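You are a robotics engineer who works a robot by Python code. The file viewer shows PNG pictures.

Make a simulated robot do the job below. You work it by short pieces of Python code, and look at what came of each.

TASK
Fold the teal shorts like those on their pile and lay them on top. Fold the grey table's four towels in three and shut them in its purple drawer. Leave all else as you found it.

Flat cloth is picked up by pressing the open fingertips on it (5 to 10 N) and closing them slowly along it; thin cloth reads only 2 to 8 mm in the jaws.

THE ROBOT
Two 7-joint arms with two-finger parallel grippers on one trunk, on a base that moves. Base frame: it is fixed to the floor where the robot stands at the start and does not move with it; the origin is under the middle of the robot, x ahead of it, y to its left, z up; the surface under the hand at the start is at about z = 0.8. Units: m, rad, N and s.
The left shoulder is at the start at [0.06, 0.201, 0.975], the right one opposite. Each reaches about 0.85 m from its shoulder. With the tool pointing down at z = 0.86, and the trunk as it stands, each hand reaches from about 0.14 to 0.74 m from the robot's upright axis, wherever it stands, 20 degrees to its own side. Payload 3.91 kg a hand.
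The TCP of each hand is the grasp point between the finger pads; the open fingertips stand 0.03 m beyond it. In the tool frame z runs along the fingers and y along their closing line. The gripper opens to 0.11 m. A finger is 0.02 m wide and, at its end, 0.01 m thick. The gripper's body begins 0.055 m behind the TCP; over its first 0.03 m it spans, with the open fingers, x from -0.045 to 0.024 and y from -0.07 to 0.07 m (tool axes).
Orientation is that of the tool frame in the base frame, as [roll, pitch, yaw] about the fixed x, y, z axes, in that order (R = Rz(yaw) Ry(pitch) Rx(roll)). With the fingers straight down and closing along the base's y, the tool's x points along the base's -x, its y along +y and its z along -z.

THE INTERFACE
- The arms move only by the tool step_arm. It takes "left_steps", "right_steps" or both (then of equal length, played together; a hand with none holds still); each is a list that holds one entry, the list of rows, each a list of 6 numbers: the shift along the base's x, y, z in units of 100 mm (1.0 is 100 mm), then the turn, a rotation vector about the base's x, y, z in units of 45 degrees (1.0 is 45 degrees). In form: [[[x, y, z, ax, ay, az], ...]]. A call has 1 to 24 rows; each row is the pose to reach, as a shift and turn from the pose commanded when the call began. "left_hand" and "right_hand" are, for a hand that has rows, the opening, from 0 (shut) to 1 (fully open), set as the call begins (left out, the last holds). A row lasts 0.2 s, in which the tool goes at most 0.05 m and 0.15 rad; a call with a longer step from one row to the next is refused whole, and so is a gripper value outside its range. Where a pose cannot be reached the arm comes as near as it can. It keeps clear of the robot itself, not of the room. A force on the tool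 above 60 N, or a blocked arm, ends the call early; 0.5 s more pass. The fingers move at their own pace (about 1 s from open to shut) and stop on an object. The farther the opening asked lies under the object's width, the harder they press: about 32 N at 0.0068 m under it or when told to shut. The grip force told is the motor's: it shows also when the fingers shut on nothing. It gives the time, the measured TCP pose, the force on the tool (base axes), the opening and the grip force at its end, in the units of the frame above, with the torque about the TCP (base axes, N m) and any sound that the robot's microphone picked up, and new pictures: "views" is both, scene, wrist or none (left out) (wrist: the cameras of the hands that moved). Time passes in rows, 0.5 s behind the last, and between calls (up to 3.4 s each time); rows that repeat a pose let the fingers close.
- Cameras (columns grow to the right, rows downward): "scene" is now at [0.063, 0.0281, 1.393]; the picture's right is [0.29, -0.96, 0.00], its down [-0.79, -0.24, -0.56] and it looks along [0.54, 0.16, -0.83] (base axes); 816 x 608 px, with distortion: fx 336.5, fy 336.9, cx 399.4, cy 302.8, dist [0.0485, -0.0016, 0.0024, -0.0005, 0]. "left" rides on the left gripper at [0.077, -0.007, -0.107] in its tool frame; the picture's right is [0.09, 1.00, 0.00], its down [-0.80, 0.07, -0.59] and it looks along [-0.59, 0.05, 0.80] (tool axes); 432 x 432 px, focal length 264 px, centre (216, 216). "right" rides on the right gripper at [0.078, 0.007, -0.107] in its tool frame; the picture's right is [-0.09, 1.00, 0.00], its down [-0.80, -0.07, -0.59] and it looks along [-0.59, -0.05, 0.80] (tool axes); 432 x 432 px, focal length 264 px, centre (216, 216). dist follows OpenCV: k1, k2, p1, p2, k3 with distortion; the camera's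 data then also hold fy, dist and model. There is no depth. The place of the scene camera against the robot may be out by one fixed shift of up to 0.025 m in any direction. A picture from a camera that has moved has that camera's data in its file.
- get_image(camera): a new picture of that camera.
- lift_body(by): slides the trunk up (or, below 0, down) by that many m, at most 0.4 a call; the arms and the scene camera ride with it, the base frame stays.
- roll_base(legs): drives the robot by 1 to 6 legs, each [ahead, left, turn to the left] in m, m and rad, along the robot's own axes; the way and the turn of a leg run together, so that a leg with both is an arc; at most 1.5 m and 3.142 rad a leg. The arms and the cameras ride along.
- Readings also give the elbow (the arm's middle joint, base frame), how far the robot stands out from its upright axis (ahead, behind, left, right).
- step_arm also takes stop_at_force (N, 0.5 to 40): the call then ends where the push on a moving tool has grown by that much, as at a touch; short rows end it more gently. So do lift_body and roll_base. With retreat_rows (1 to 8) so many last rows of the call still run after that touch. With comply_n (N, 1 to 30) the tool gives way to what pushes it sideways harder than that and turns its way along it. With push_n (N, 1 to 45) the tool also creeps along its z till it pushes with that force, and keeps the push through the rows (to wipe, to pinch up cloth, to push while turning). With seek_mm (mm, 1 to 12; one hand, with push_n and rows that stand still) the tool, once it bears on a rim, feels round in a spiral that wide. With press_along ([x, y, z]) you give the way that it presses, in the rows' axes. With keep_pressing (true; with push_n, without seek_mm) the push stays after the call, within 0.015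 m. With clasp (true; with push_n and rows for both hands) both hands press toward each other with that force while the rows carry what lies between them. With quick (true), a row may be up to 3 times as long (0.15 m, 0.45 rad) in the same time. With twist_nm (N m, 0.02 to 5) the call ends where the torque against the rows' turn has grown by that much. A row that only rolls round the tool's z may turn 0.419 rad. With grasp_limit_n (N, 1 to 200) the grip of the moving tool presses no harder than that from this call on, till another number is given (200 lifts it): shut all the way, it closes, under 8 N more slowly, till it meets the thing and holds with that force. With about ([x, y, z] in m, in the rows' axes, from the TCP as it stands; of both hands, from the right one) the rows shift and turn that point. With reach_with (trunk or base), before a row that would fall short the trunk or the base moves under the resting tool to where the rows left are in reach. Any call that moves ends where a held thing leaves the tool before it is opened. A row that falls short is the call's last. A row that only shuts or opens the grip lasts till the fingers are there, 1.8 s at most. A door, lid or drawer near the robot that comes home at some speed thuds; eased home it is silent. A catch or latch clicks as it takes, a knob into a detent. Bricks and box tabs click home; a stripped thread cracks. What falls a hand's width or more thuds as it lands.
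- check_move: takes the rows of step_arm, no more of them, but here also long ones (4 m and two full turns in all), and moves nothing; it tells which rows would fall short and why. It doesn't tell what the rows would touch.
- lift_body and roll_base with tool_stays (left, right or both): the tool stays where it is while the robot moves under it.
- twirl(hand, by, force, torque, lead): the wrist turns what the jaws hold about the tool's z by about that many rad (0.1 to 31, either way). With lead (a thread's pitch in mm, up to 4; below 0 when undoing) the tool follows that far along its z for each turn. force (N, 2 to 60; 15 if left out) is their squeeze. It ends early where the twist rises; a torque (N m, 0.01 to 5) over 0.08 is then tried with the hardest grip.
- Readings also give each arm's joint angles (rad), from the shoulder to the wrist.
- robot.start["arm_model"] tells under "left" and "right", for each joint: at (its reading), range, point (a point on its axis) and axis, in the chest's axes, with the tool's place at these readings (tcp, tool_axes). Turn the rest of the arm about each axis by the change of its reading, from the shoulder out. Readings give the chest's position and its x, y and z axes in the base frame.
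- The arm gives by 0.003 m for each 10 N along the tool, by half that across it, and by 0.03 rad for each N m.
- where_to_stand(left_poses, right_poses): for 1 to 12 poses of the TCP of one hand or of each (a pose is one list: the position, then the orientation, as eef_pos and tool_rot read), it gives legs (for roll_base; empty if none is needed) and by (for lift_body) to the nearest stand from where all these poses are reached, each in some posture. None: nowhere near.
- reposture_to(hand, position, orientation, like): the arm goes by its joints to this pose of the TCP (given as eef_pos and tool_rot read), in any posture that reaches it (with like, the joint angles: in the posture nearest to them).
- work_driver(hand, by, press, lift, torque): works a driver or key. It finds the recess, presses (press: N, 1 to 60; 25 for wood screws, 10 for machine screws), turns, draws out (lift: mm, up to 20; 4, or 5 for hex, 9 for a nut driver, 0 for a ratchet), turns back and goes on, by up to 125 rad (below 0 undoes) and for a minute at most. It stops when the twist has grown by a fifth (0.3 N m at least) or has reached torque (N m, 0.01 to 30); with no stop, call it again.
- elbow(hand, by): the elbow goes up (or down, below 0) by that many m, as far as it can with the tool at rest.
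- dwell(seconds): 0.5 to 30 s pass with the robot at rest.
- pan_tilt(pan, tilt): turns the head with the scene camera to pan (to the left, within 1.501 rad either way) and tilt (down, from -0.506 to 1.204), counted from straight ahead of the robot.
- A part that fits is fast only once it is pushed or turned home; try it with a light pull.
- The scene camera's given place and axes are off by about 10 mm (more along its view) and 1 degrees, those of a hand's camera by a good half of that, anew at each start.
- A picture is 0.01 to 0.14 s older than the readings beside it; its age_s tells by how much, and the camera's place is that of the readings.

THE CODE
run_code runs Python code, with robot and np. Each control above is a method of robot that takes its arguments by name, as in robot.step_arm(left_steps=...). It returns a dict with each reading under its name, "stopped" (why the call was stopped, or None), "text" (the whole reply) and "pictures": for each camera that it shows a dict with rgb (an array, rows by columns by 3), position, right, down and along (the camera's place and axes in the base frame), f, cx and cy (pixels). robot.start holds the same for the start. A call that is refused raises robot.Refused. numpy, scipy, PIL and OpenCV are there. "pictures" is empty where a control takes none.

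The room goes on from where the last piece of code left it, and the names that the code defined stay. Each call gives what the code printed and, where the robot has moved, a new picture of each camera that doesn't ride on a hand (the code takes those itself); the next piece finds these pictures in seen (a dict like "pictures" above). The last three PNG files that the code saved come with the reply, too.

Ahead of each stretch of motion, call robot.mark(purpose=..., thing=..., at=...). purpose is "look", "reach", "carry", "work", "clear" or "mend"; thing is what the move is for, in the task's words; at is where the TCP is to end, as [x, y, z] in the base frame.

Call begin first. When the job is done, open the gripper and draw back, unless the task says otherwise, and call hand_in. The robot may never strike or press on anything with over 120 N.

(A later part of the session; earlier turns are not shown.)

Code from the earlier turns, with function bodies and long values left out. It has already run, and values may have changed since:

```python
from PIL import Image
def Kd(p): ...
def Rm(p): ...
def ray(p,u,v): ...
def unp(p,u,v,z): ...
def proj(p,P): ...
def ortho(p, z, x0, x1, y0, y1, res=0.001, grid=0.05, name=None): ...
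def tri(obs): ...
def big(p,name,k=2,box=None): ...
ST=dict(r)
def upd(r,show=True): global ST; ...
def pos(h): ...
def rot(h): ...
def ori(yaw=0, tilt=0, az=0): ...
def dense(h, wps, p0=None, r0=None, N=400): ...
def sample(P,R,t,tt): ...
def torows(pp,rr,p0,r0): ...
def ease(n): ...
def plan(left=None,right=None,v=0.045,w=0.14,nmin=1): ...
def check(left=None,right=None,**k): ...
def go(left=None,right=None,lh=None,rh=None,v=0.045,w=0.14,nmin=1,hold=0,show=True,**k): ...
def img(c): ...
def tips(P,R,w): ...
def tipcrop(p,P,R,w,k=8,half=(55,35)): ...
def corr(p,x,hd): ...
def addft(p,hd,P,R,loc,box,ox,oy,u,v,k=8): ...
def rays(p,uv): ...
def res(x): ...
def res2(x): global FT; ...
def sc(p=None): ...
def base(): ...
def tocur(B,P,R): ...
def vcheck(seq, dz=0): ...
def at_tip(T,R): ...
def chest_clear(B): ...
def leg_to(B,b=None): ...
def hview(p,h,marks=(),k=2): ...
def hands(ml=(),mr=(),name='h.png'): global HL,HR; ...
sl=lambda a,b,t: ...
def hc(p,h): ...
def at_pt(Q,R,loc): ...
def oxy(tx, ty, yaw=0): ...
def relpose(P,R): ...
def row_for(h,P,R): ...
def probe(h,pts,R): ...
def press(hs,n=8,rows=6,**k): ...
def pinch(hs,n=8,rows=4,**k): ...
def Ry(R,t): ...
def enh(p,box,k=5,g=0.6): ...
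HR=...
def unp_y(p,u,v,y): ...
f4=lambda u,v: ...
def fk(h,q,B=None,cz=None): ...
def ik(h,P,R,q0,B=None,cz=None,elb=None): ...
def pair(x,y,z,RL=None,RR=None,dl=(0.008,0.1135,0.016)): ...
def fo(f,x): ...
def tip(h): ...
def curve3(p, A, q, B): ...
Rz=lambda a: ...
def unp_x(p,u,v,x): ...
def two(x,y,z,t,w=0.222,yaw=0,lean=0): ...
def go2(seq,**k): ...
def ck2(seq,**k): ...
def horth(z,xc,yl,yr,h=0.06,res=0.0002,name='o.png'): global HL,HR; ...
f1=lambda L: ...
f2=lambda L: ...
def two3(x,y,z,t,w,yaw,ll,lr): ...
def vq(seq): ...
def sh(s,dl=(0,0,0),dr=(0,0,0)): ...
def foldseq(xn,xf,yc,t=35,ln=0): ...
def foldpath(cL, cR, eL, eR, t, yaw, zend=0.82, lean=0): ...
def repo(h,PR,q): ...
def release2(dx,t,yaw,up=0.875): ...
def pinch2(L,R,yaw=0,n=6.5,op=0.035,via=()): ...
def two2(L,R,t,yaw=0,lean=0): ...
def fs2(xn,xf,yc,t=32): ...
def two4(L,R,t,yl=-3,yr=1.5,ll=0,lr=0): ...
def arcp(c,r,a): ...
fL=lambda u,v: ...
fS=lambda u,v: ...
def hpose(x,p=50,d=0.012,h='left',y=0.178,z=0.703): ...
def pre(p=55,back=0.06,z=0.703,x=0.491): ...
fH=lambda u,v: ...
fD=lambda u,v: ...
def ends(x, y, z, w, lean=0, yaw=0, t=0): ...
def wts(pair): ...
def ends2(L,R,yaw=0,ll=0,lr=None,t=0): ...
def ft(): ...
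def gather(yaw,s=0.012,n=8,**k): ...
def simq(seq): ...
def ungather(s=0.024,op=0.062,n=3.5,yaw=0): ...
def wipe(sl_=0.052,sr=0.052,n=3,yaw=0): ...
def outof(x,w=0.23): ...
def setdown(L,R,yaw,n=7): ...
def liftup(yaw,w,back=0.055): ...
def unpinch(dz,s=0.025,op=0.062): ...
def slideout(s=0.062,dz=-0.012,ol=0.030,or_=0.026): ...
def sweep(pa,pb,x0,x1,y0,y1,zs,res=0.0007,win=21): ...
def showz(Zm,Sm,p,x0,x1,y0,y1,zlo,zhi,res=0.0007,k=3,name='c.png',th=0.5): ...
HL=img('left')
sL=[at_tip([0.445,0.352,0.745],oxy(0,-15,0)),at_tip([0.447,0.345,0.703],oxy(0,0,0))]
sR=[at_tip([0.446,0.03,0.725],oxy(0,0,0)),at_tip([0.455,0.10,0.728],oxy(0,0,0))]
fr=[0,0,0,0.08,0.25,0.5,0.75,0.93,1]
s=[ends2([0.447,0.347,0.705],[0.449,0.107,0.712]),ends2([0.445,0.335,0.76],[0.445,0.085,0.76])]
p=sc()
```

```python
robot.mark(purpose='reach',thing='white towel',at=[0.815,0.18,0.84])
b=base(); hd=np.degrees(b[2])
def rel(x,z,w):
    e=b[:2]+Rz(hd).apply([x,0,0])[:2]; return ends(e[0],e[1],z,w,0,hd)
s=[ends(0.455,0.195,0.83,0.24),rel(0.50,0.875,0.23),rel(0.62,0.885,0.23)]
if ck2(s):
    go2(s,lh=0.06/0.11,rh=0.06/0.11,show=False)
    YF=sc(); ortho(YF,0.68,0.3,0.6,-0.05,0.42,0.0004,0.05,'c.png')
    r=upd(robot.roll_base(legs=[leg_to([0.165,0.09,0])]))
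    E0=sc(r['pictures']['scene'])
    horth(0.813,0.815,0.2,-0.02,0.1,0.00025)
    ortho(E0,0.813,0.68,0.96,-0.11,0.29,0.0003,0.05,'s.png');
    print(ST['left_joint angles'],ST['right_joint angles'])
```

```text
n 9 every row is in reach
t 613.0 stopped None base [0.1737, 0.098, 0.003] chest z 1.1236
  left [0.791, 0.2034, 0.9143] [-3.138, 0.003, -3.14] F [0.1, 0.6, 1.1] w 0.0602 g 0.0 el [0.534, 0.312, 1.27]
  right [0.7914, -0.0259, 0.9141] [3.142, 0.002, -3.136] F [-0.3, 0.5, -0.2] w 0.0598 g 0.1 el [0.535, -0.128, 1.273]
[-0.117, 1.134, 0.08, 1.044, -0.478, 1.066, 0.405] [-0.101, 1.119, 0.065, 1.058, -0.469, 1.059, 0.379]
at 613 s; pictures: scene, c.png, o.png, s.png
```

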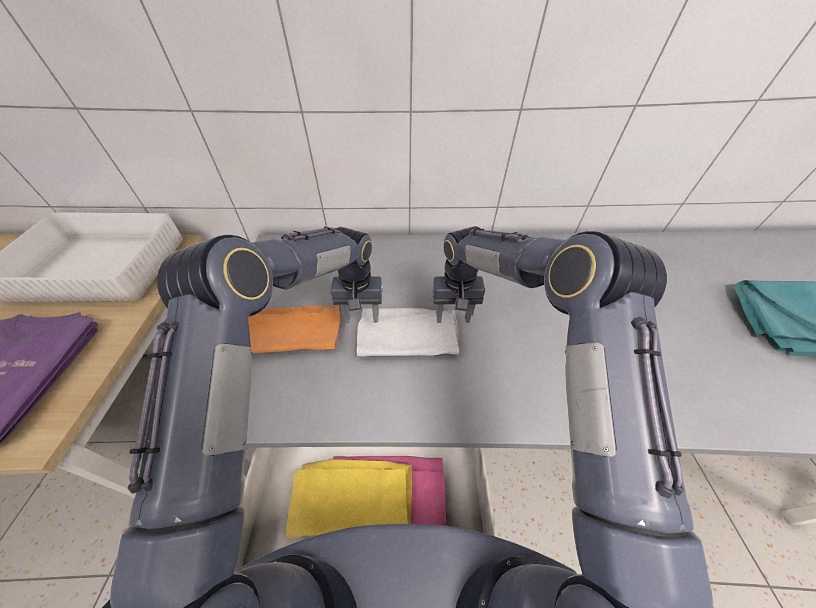

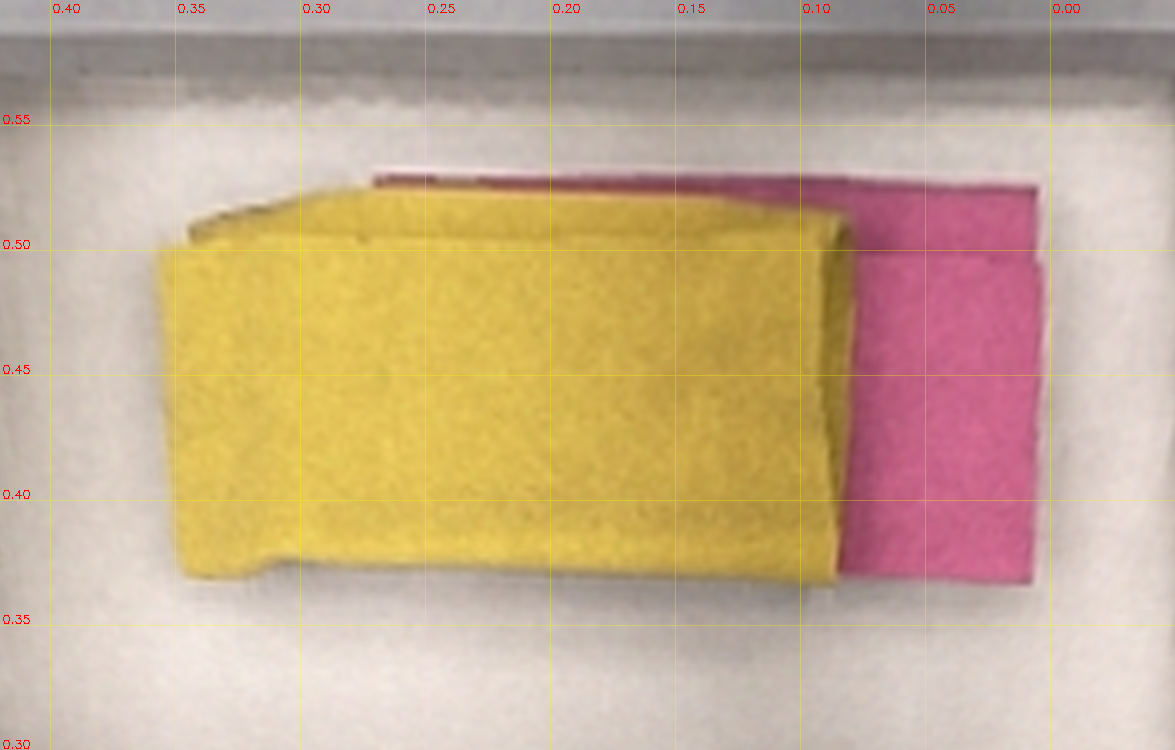

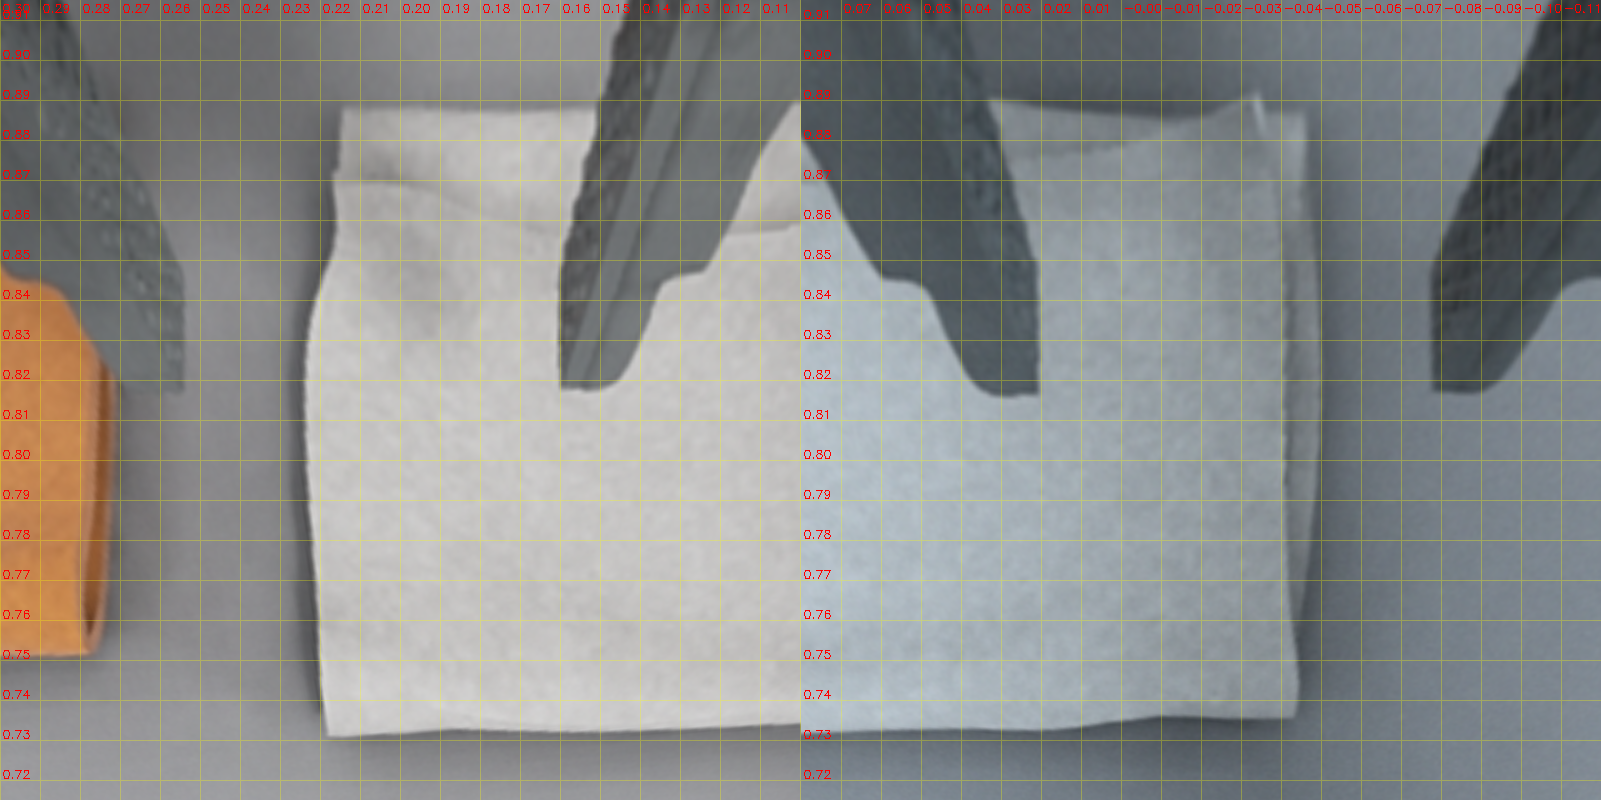

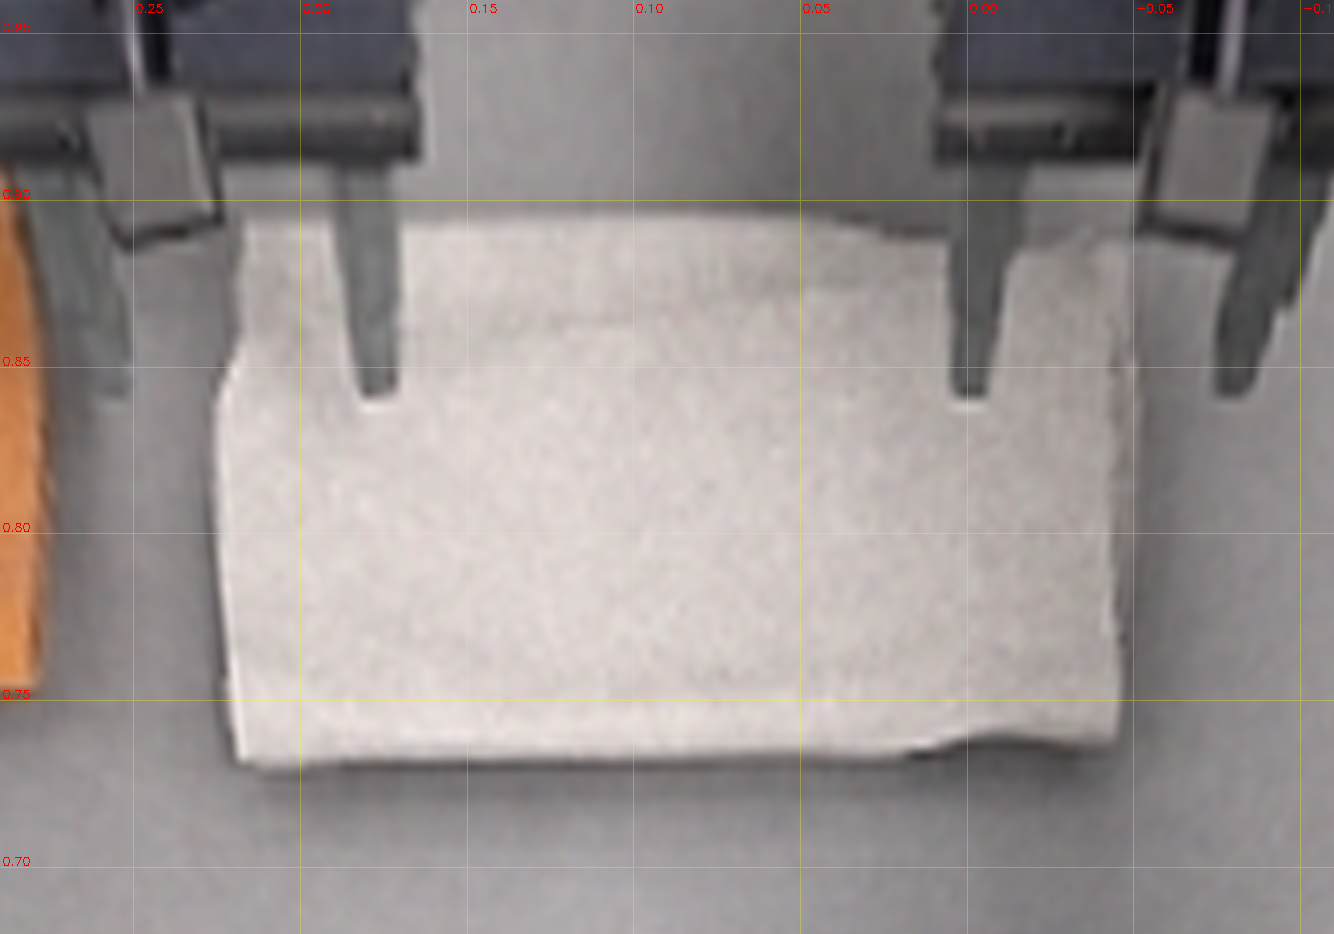

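```python
YW=0
setdown([0.809,0.177],[0.810,0.001],YW,7.5)
hands()
```

```text
n 2 every row is in reach
t 615.4 stopped None base [0.1735, 0.0981, 0.003] chest z 1.1238
  left [0.8084, 0.1771, 0.8421] [-3.138, 0.003, -3.14] F [0.0, 0.4, 3.6] w 0.0602 g 0.1 el [0.558, 0.284, 1.207]
  right [0.8099, 0.0014, 0.8406] [3.142, 0.0, 3.138] F [-1.1, 0.3, 5.5] w 0.0598 g 0.4 el [0.559, -0.099, 1.208]
  ! left joints allow a turn about the tool's z of: [3.491, -2.967]
  ! right joints allow a turn about the tool's z of: [2.967, -3.491]
left [ 0.   -0.1   2.4   0.01  0.   -0.01] offset y 0.0042 [0.80849017 0.17699236 0.81210033]
right [-0.7   0.    5.6  -0.05  0.06  0.01] offset y -0.0089 [0.80989996 0.00138778 0.8106    ]
at 615 s; pictures: scene, h.png
```

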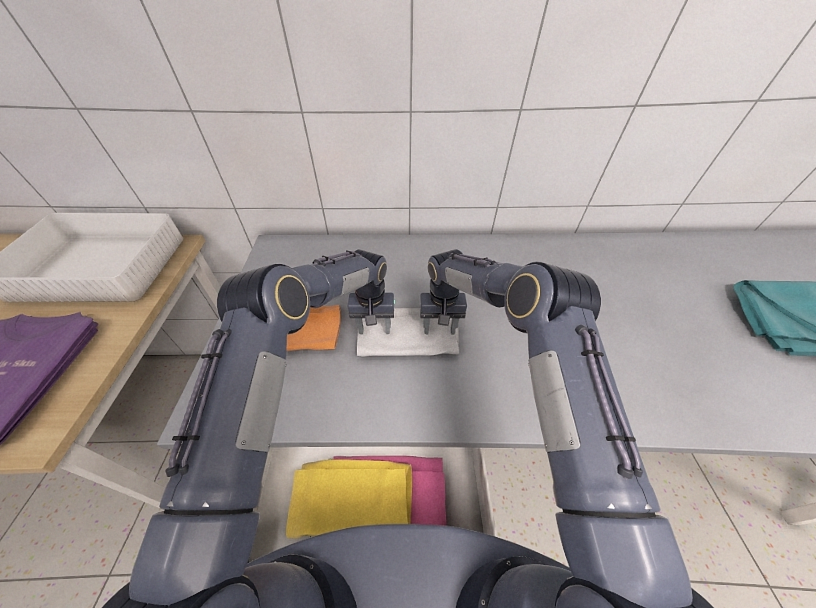

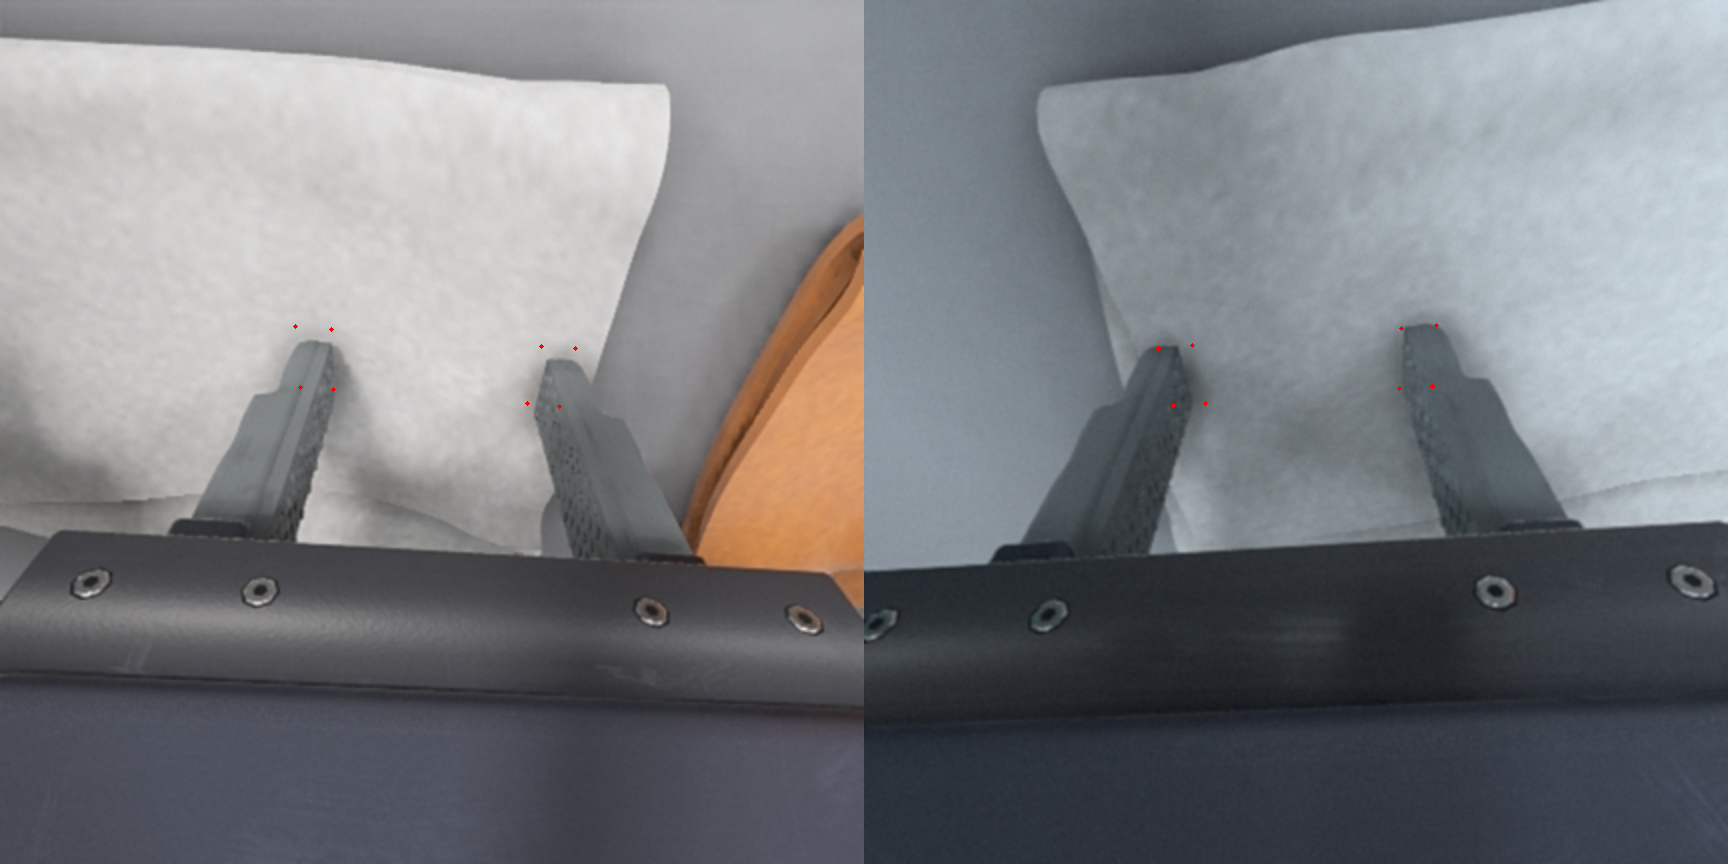

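```python
print(tip('left'),tip('right'),base())
hands()
```

```text
[0.80849017 0.17699236 0.81210033] [0.80989996 0.00138778 0.8106    ] [0.1735 0.0981 0.003 ]
at 615 s; pictures: h.png
```

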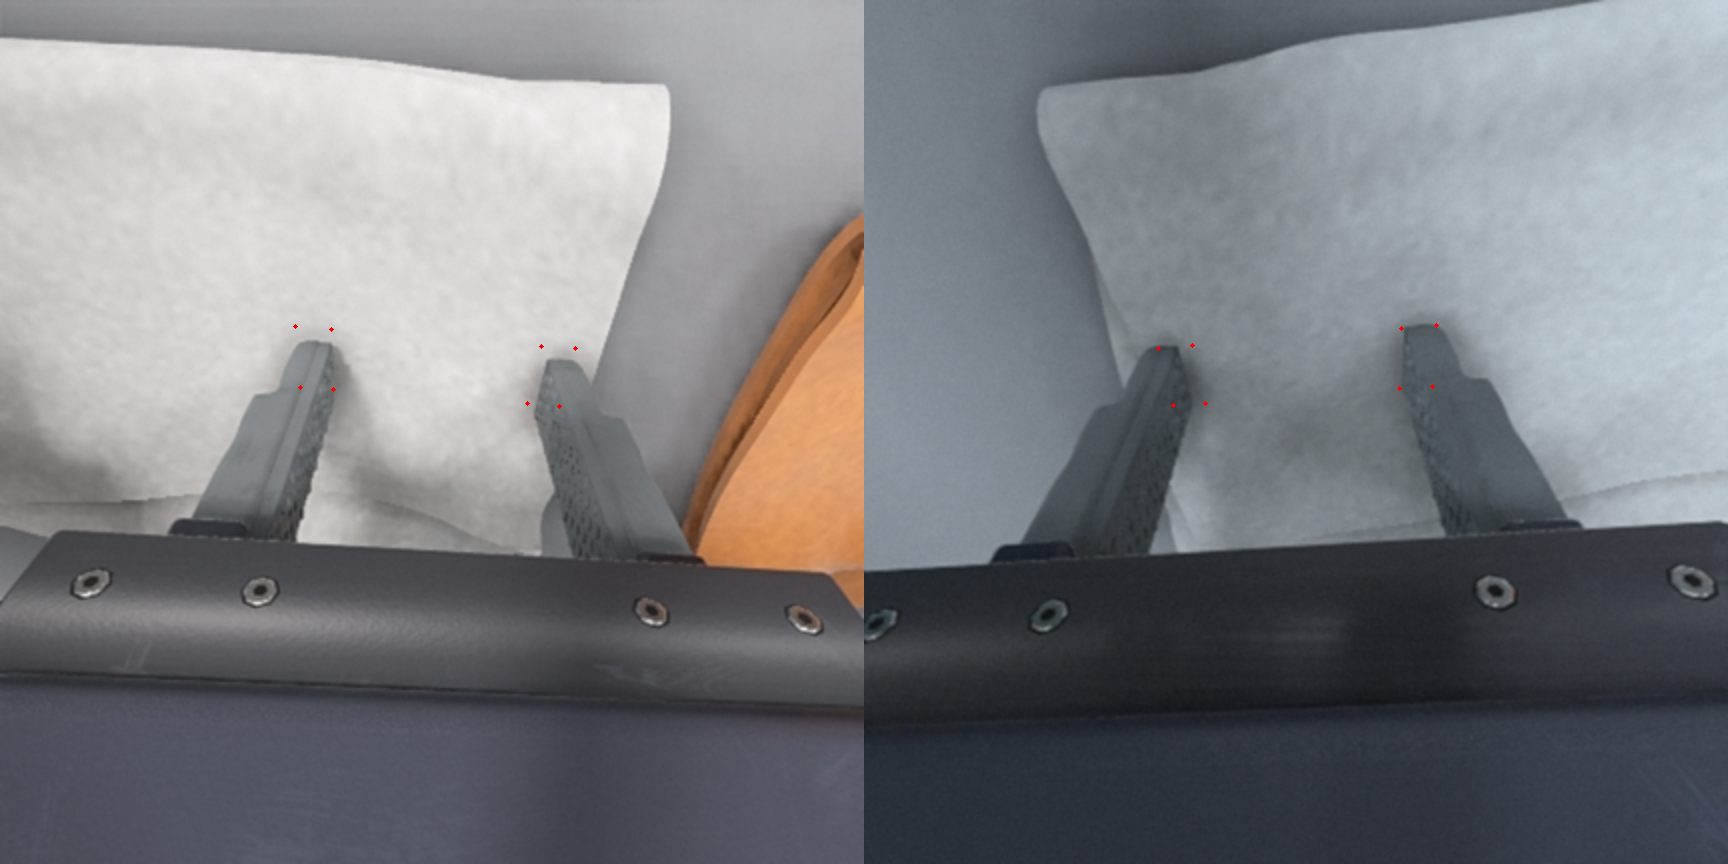

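```python
robot.mark(purpose='reach',thing='white towel',at=[0.809,0.162,0.84])
F0=ft()
press(['left','right'],7.5,3); F1=ft()
for h in F0: print(h,np.round(F0[h],2),np.round(F1[h],2),tip(h))
r=gather(0,0.015)
print(tip('left'),tip('right'))
hands()
```

```text
t 616.3 stopped None base [0.1735, 0.0981, 0.003] chest z 1.1238
  left [0.8085, 0.177, 0.8406] [-3.138, 0.003, -3.14] F [-1.0, 0.9, 6.3] w 0.0602 g 0.4 el [0.558, 0.283, 1.205]
  right [0.8098, 0.0014, 0.8404] [3.142, 0.0, 3.138] F [0.0, 0.2, 6.3] w 0.0598 g 0.1 el [0.559, -0.099, 1.207]
  ! left joints allow a turn about the tool's z of: [3.491, -2.967]
  ! right joints allow a turn about the tool's z of: [2.967, -3.491]
left [ 0.    0.4   3.6  -0.05 -0.01 -0.01] [-1.    0.9   6.3  -0.08 -0.01 -0.01] [0.80859017 0.17689236 0.81060033]
right [-1.1   0.3   5.5  -0.08  0.03  0.02] [ 0.    0.2   6.3  -0.05 -0.02  0.01] [0.80979996 0.00138778 0.8104    ]
t 618.3 stopped None base [0.1735, 0.0981, 0.003] chest z 1.1237
  left [0.8087, 0.1614, 0.8403] [-3.14, 0.003, -3.14] F [0.7, -1.4, 6.6] w 0.0134 g 22.6 el [0.558, 0.272, 1.202]
  right [0.8104, 0.0166, 0.8399] [3.135, 0.0, -3.142] F [-0.2, 1.5, 8.0] w 0.0147 g 30.8 el [0.56, -0.09, 1.204]
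  ! left joints allow a turn about the tool's z of: [3.491, -2.967]
  ! right joints allow a turn about the tool's z of: [2.967, -3.491]
[0.80879008 0.16135236 0.81030017] [0.81040008 0.01679778 0.80990065]
at 618 s; pictures: scene, h.png
```

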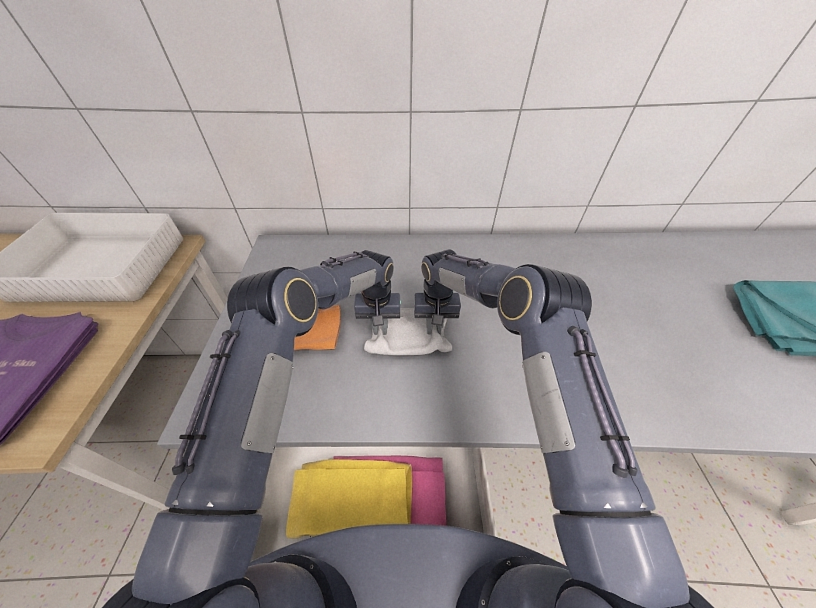

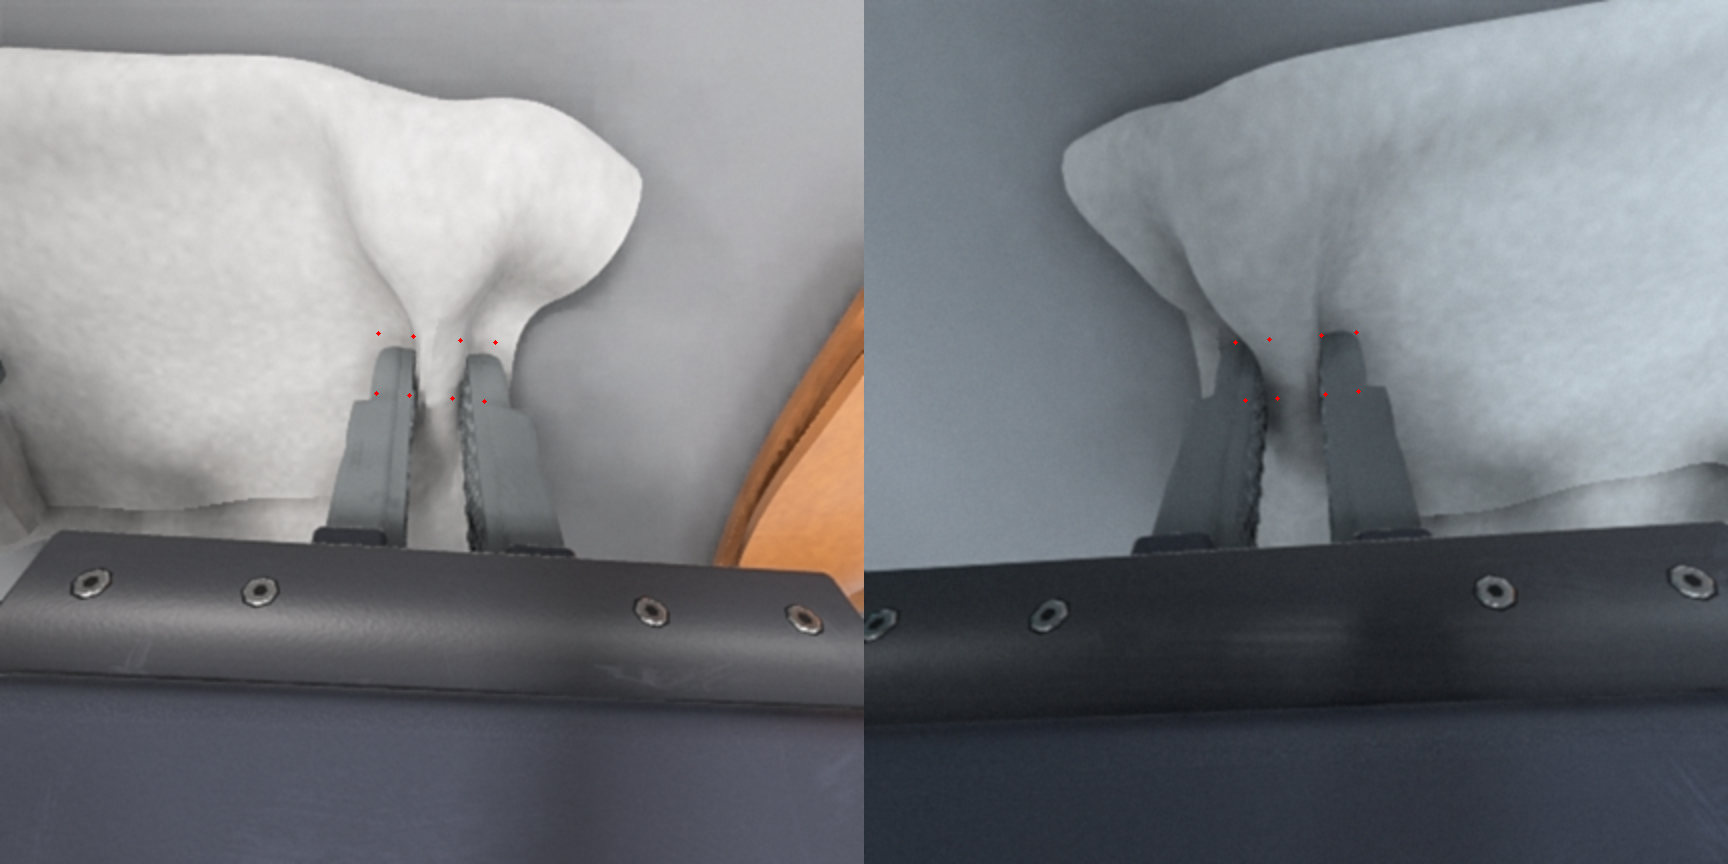

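```python
robot.mark(purpose='carry',thing='white towel',at=[0.275,0.196,0.71])
r=liftup(0,0.144)
print(tip('left'),tip('right'))
hands()
p=sc(); big(p,'s.png',3,(280,220,560,440))
```

```text
n 6 every row is in reach
t 620.0 stopped None base [0.1735, 0.0981, 0.003] chest z 1.1236
  left [0.7542, 0.1741, 0.9407] [-2.972, -0.002, -3.14] F [-0.1, 0.4, 0.6] w 0.0125 g 29.7 el [0.514, 0.336, 1.303]
  right [0.7537, 0.0263, 0.9414] [2.974, 0.002, 3.142] F [0.1, 0.6, -0.7] w 0.0138 g 25.7 el [0.516, -0.139, 1.305]
  ! left joints allow a turn about the tool's z of: [3.665, -3.316]
  ! right joints allow a turn about the tool's z of: [3.316, -3.665]
[0.75414893 0.16903649 0.91113045] [0.75375712 0.0313043  0.91182038]
at 620 s; pictures: scene, h.png, s.png
```

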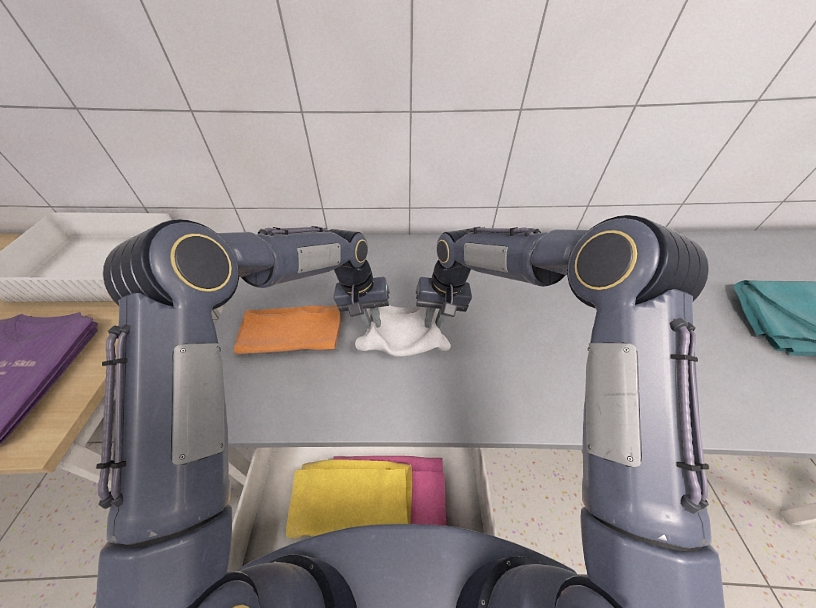

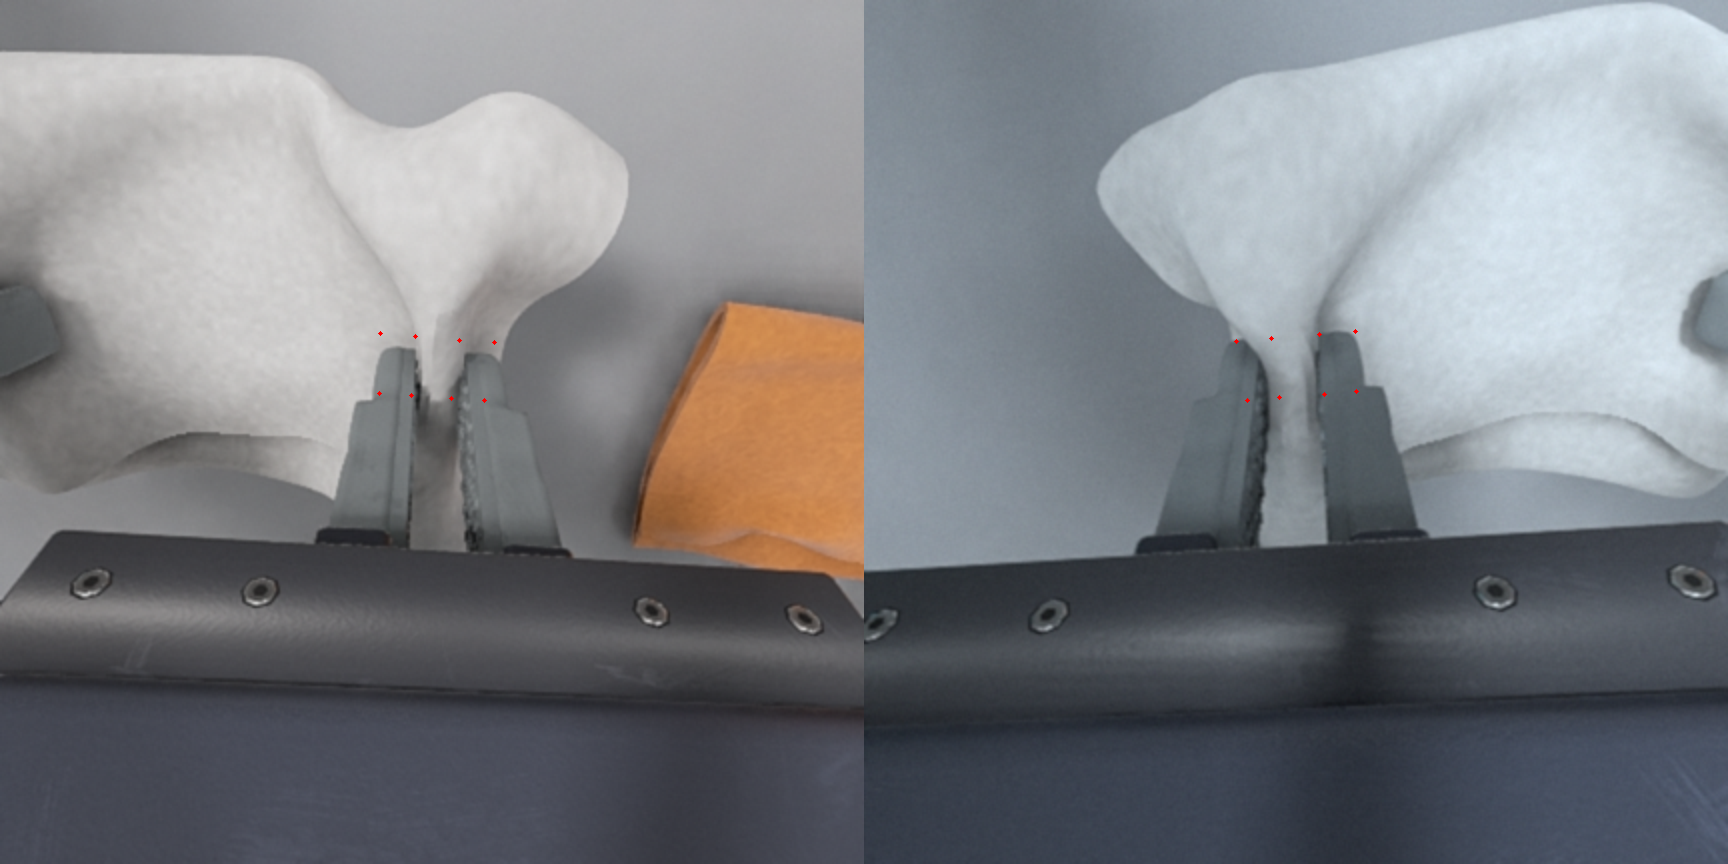

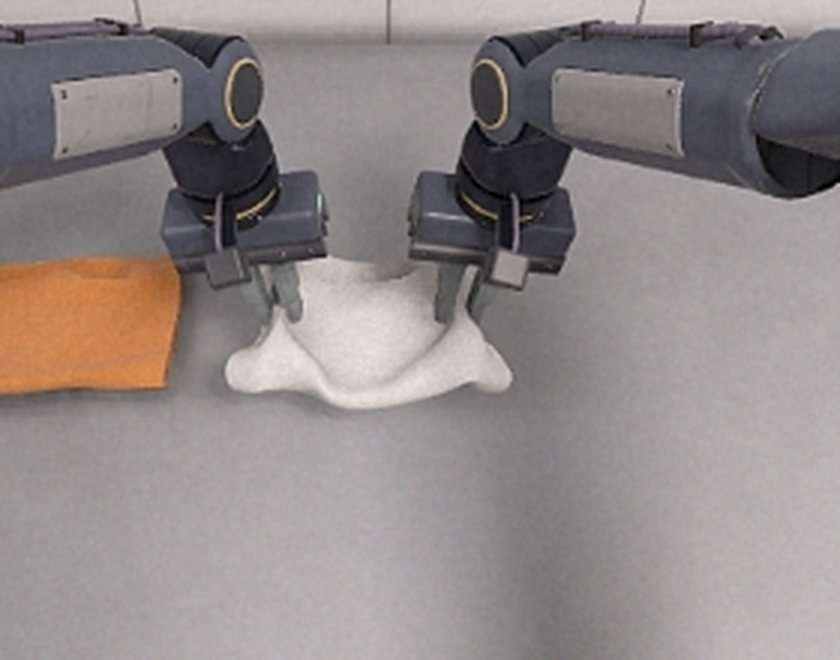

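```python
r=upd(robot.roll_base(legs=[leg_to((-0.125,0.14,0.0))]))
print(tip('left'),tip('right'),base())
p=sc(); Image.fromarray(ortho(p,0.665,0.10,0.62,-0.15,0.50,0.0007,0.05)).save('o.png')
hands()
```

```text
t 622.4 stopped None base [-0.1133, 0.1384, -0.001] chest z 1.1237
  left [0.4668, 0.2141, 0.9413] [-2.967, -0.002, 3.14] F [-0.3, 0.5, 0.6] w 0.0125 g 30.1 el [0.228, 0.378, 1.303]
  right [0.4659, 0.066, 0.9415] [2.974, 0.002, 3.136] F [-0.4, 0.6, -0.5] w 0.0138 g 25.7 el [0.228, -0.098, 1.305]
[0.46673261 0.20888889 0.91175614] [0.46598715 0.07100387 0.91192038] [-0.1133  0.1384 -0.001 ]
at 623 s; pictures: scene, o.png, h.png
```

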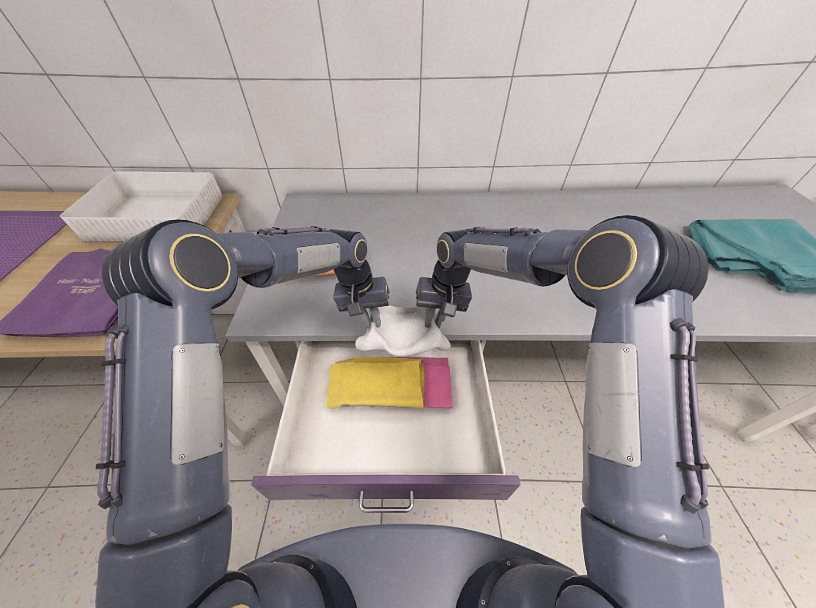

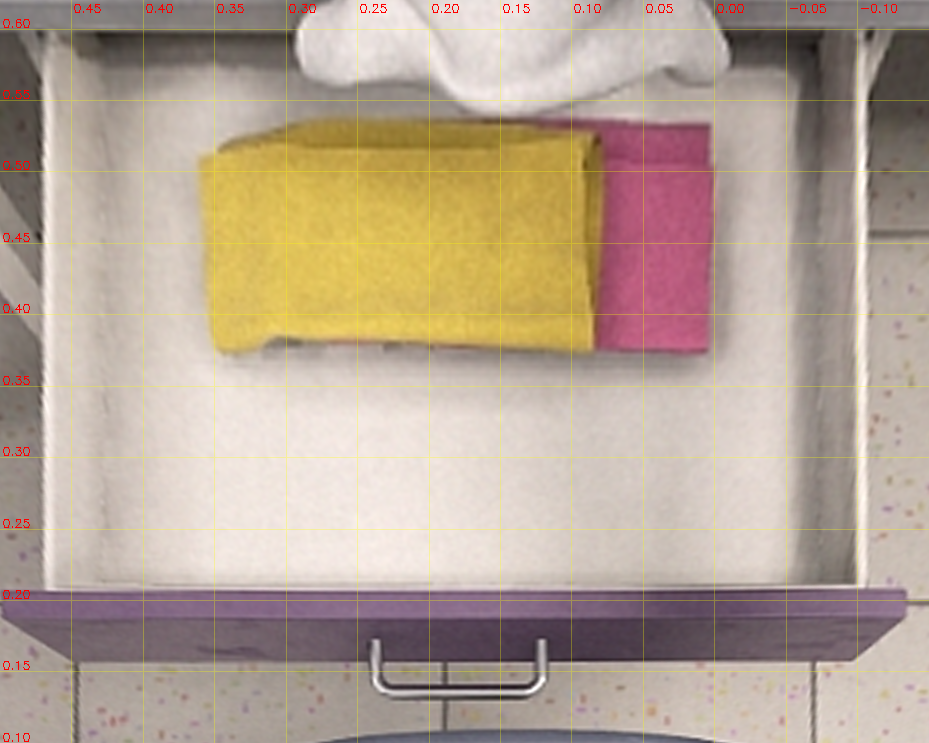

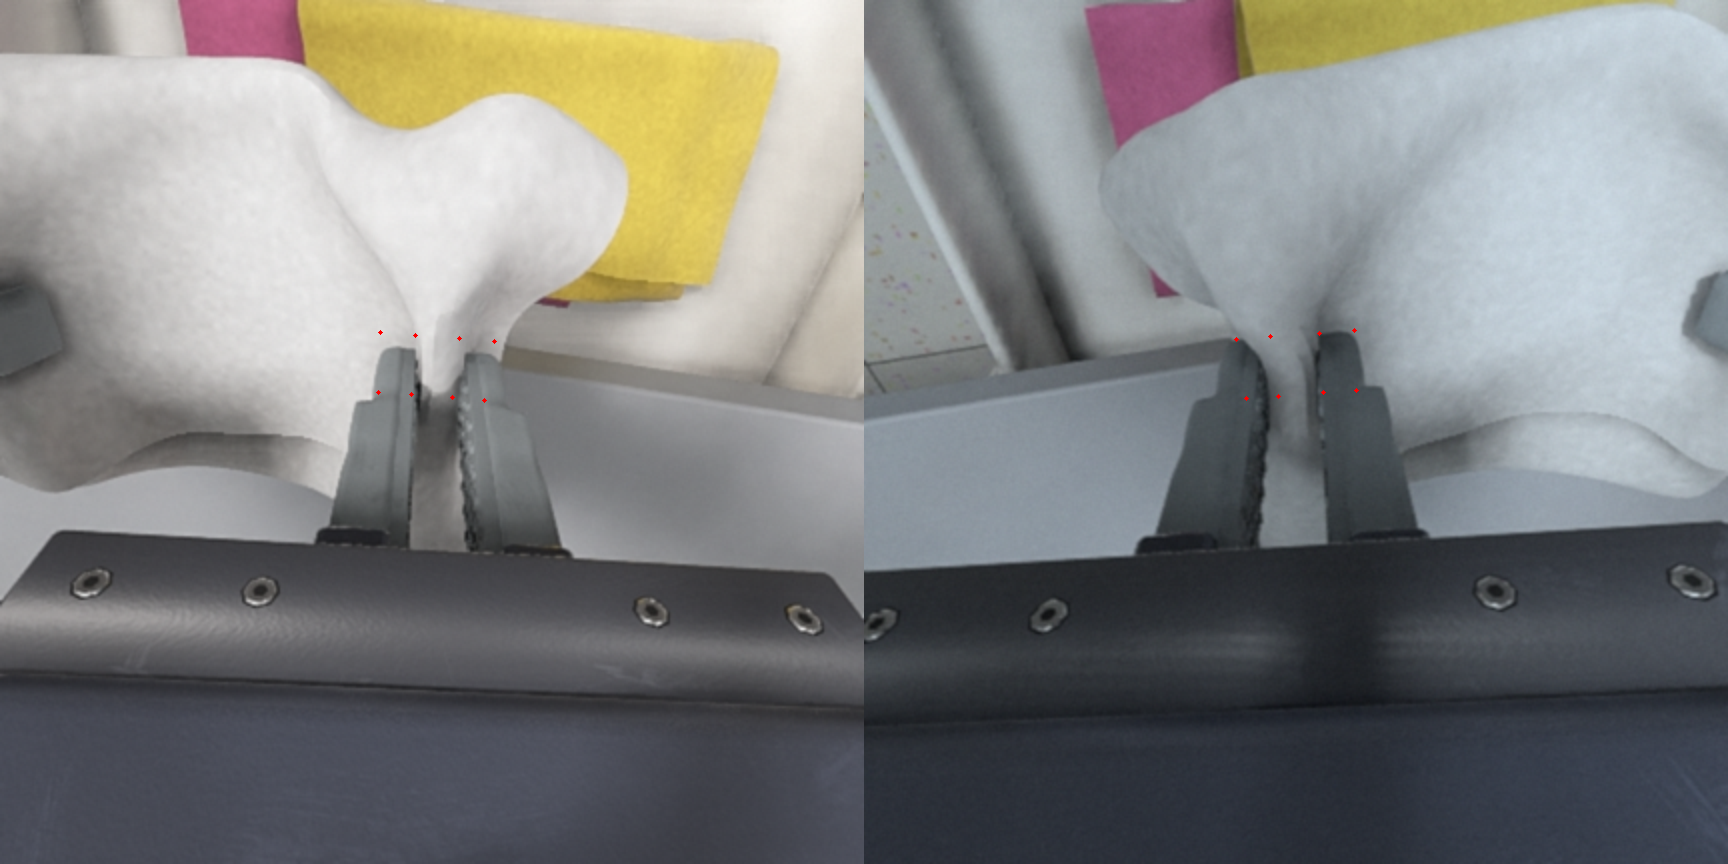

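```python
s=[ends(0.37,0.14,0.885,0.137,8),ends(0.305,0.14,0.83,0.139,5,0,-1),ends(0.284,0.14,0.76,0.142,2,0,-2),ends(0.282,0.14,0.684,0.146,0,0,-2)]
print(ck2(s,v=0.035)); simq(s+[ends(0.282,0.14,0.67,0.146,0,0,-2),ends(0.282,0.14,0.67,0.29,0,0,-2)])
for k in ('left','right'): print([ (j['range']) for j in robot.start['arm_model'][k]['joints']] if 'joints' in robot.start['arm_model'][k] else robot.start['arm_model'][k].keys())
```

```text
n 12 every row is in reach
True
[-0.14  0.87  0.08  1.67 -0.43  0.69  0.55] 0.0 [0.2  0.38 1.34] [-0.17  0.88  0.07  1.66 -0.42  0.69  0.56] 0.0 [ 0.2  -0.1   1.34]
[-0.26  0.93 -0.05  1.88 -0.5   0.46  0.69] 0.0 [0.21 0.34 1.34] [-0.28  0.94 -0.06  1.87 -0.48  0.46  0.69] 0.0 [ 0.21 -0.06  1.34]
[-0.32  1.13 -0.16  1.86 -0.52  0.3   0.76] 0.0 [0.24 0.29 1.29] [-0.35  1.14 -0.16  1.85 -0.5   0.31  0.77] 0.0 [ 0.23 -0.02  1.29]
[-0.34  1.37 -0.23  1.74 -0.53  0.2   0.8 ] 0.0 [0.26 0.26 1.23] [-0.36  1.37 -0.23  1.73 -0.51  0.21  0.8 ] 0.0 [0.26 0.02 1.23]
[-0.33  1.41 -0.23  1.71 -0.53  0.19  0.8 ] 0.0 [0.26 0.26 1.21] [-0.35  1.41 -0.23  1.7  -0.51  0.2   0.81] 0.0 [0.26 0.02 1.21]
[-0.17  1.34 -0.28  1.77 -0.6   0.13  0.7 ] 0.0 [0.27 0.31 1.21] [-0.19  1.35 -0.27  1.76 -0.59  0.14  0.71] 0.0 [ 0.27 -0.03  1.21]
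dict_keys(['at', 'range', 'point', 'axis', 'slides', 'tcp', 'tool_axes'])
dict_keys(['at', 'range', 'point', 'axis', 'slides', 'tcp', 'tool_axes'])
at 623 s; pictures: scene
```

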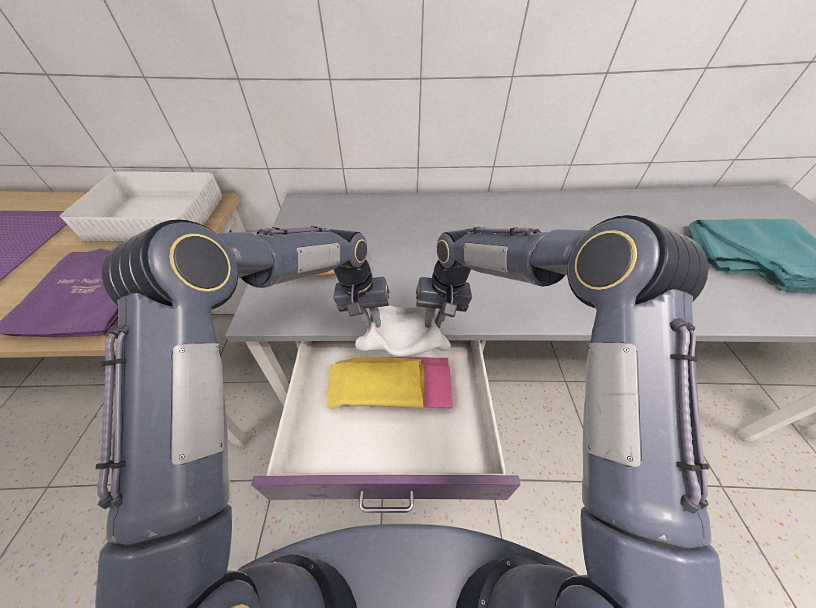

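```python
r=go2(s,v=0.032)
print(tip('left'),tip('right')); F0=ft(); print(F0)
hands()
p=sc(); Image.fromarray(ortho(p,0.675,0.10,0.62,-0.15,0.50,0.0007,0.05)).save('o.png')
```

```text
t 625.6 stopped None base [-0.1132, 0.1384, -0.001] chest z 1.1237
  left [0.2833, 0.2129, 0.7135] [-3.138, -0.04, -3.142] F [0.0, -0.6, 1.0] w 0.0122 g 29.9 el [0.257, 0.26, 1.226]
  right [0.2829, 0.0675, 0.7141] [3.136, -0.035, -3.14] F [-0.5, 2.3, -0.2] w 0.0134 g 24.8 el [0.255, 0.019, 1.227]
  ! left joints allow a turn about the tool's z of: [4.363, -3.665]
  ! right joints allow a turn about the tool's z of: [3.665, -4.363]
[0.28210028 0.21279271 0.68352419] [0.28184996 0.06766611 0.68411884]
{'left': array([ 0.  , -0.6 ,  1.  , -0.32, -0.02,  0.03]), 'right': array([-0.5 ,  2.3 , -0.2 ,  0.03, -0.06,  0.01])}
at 626 s; pictures: scene, h.png, o.png
```

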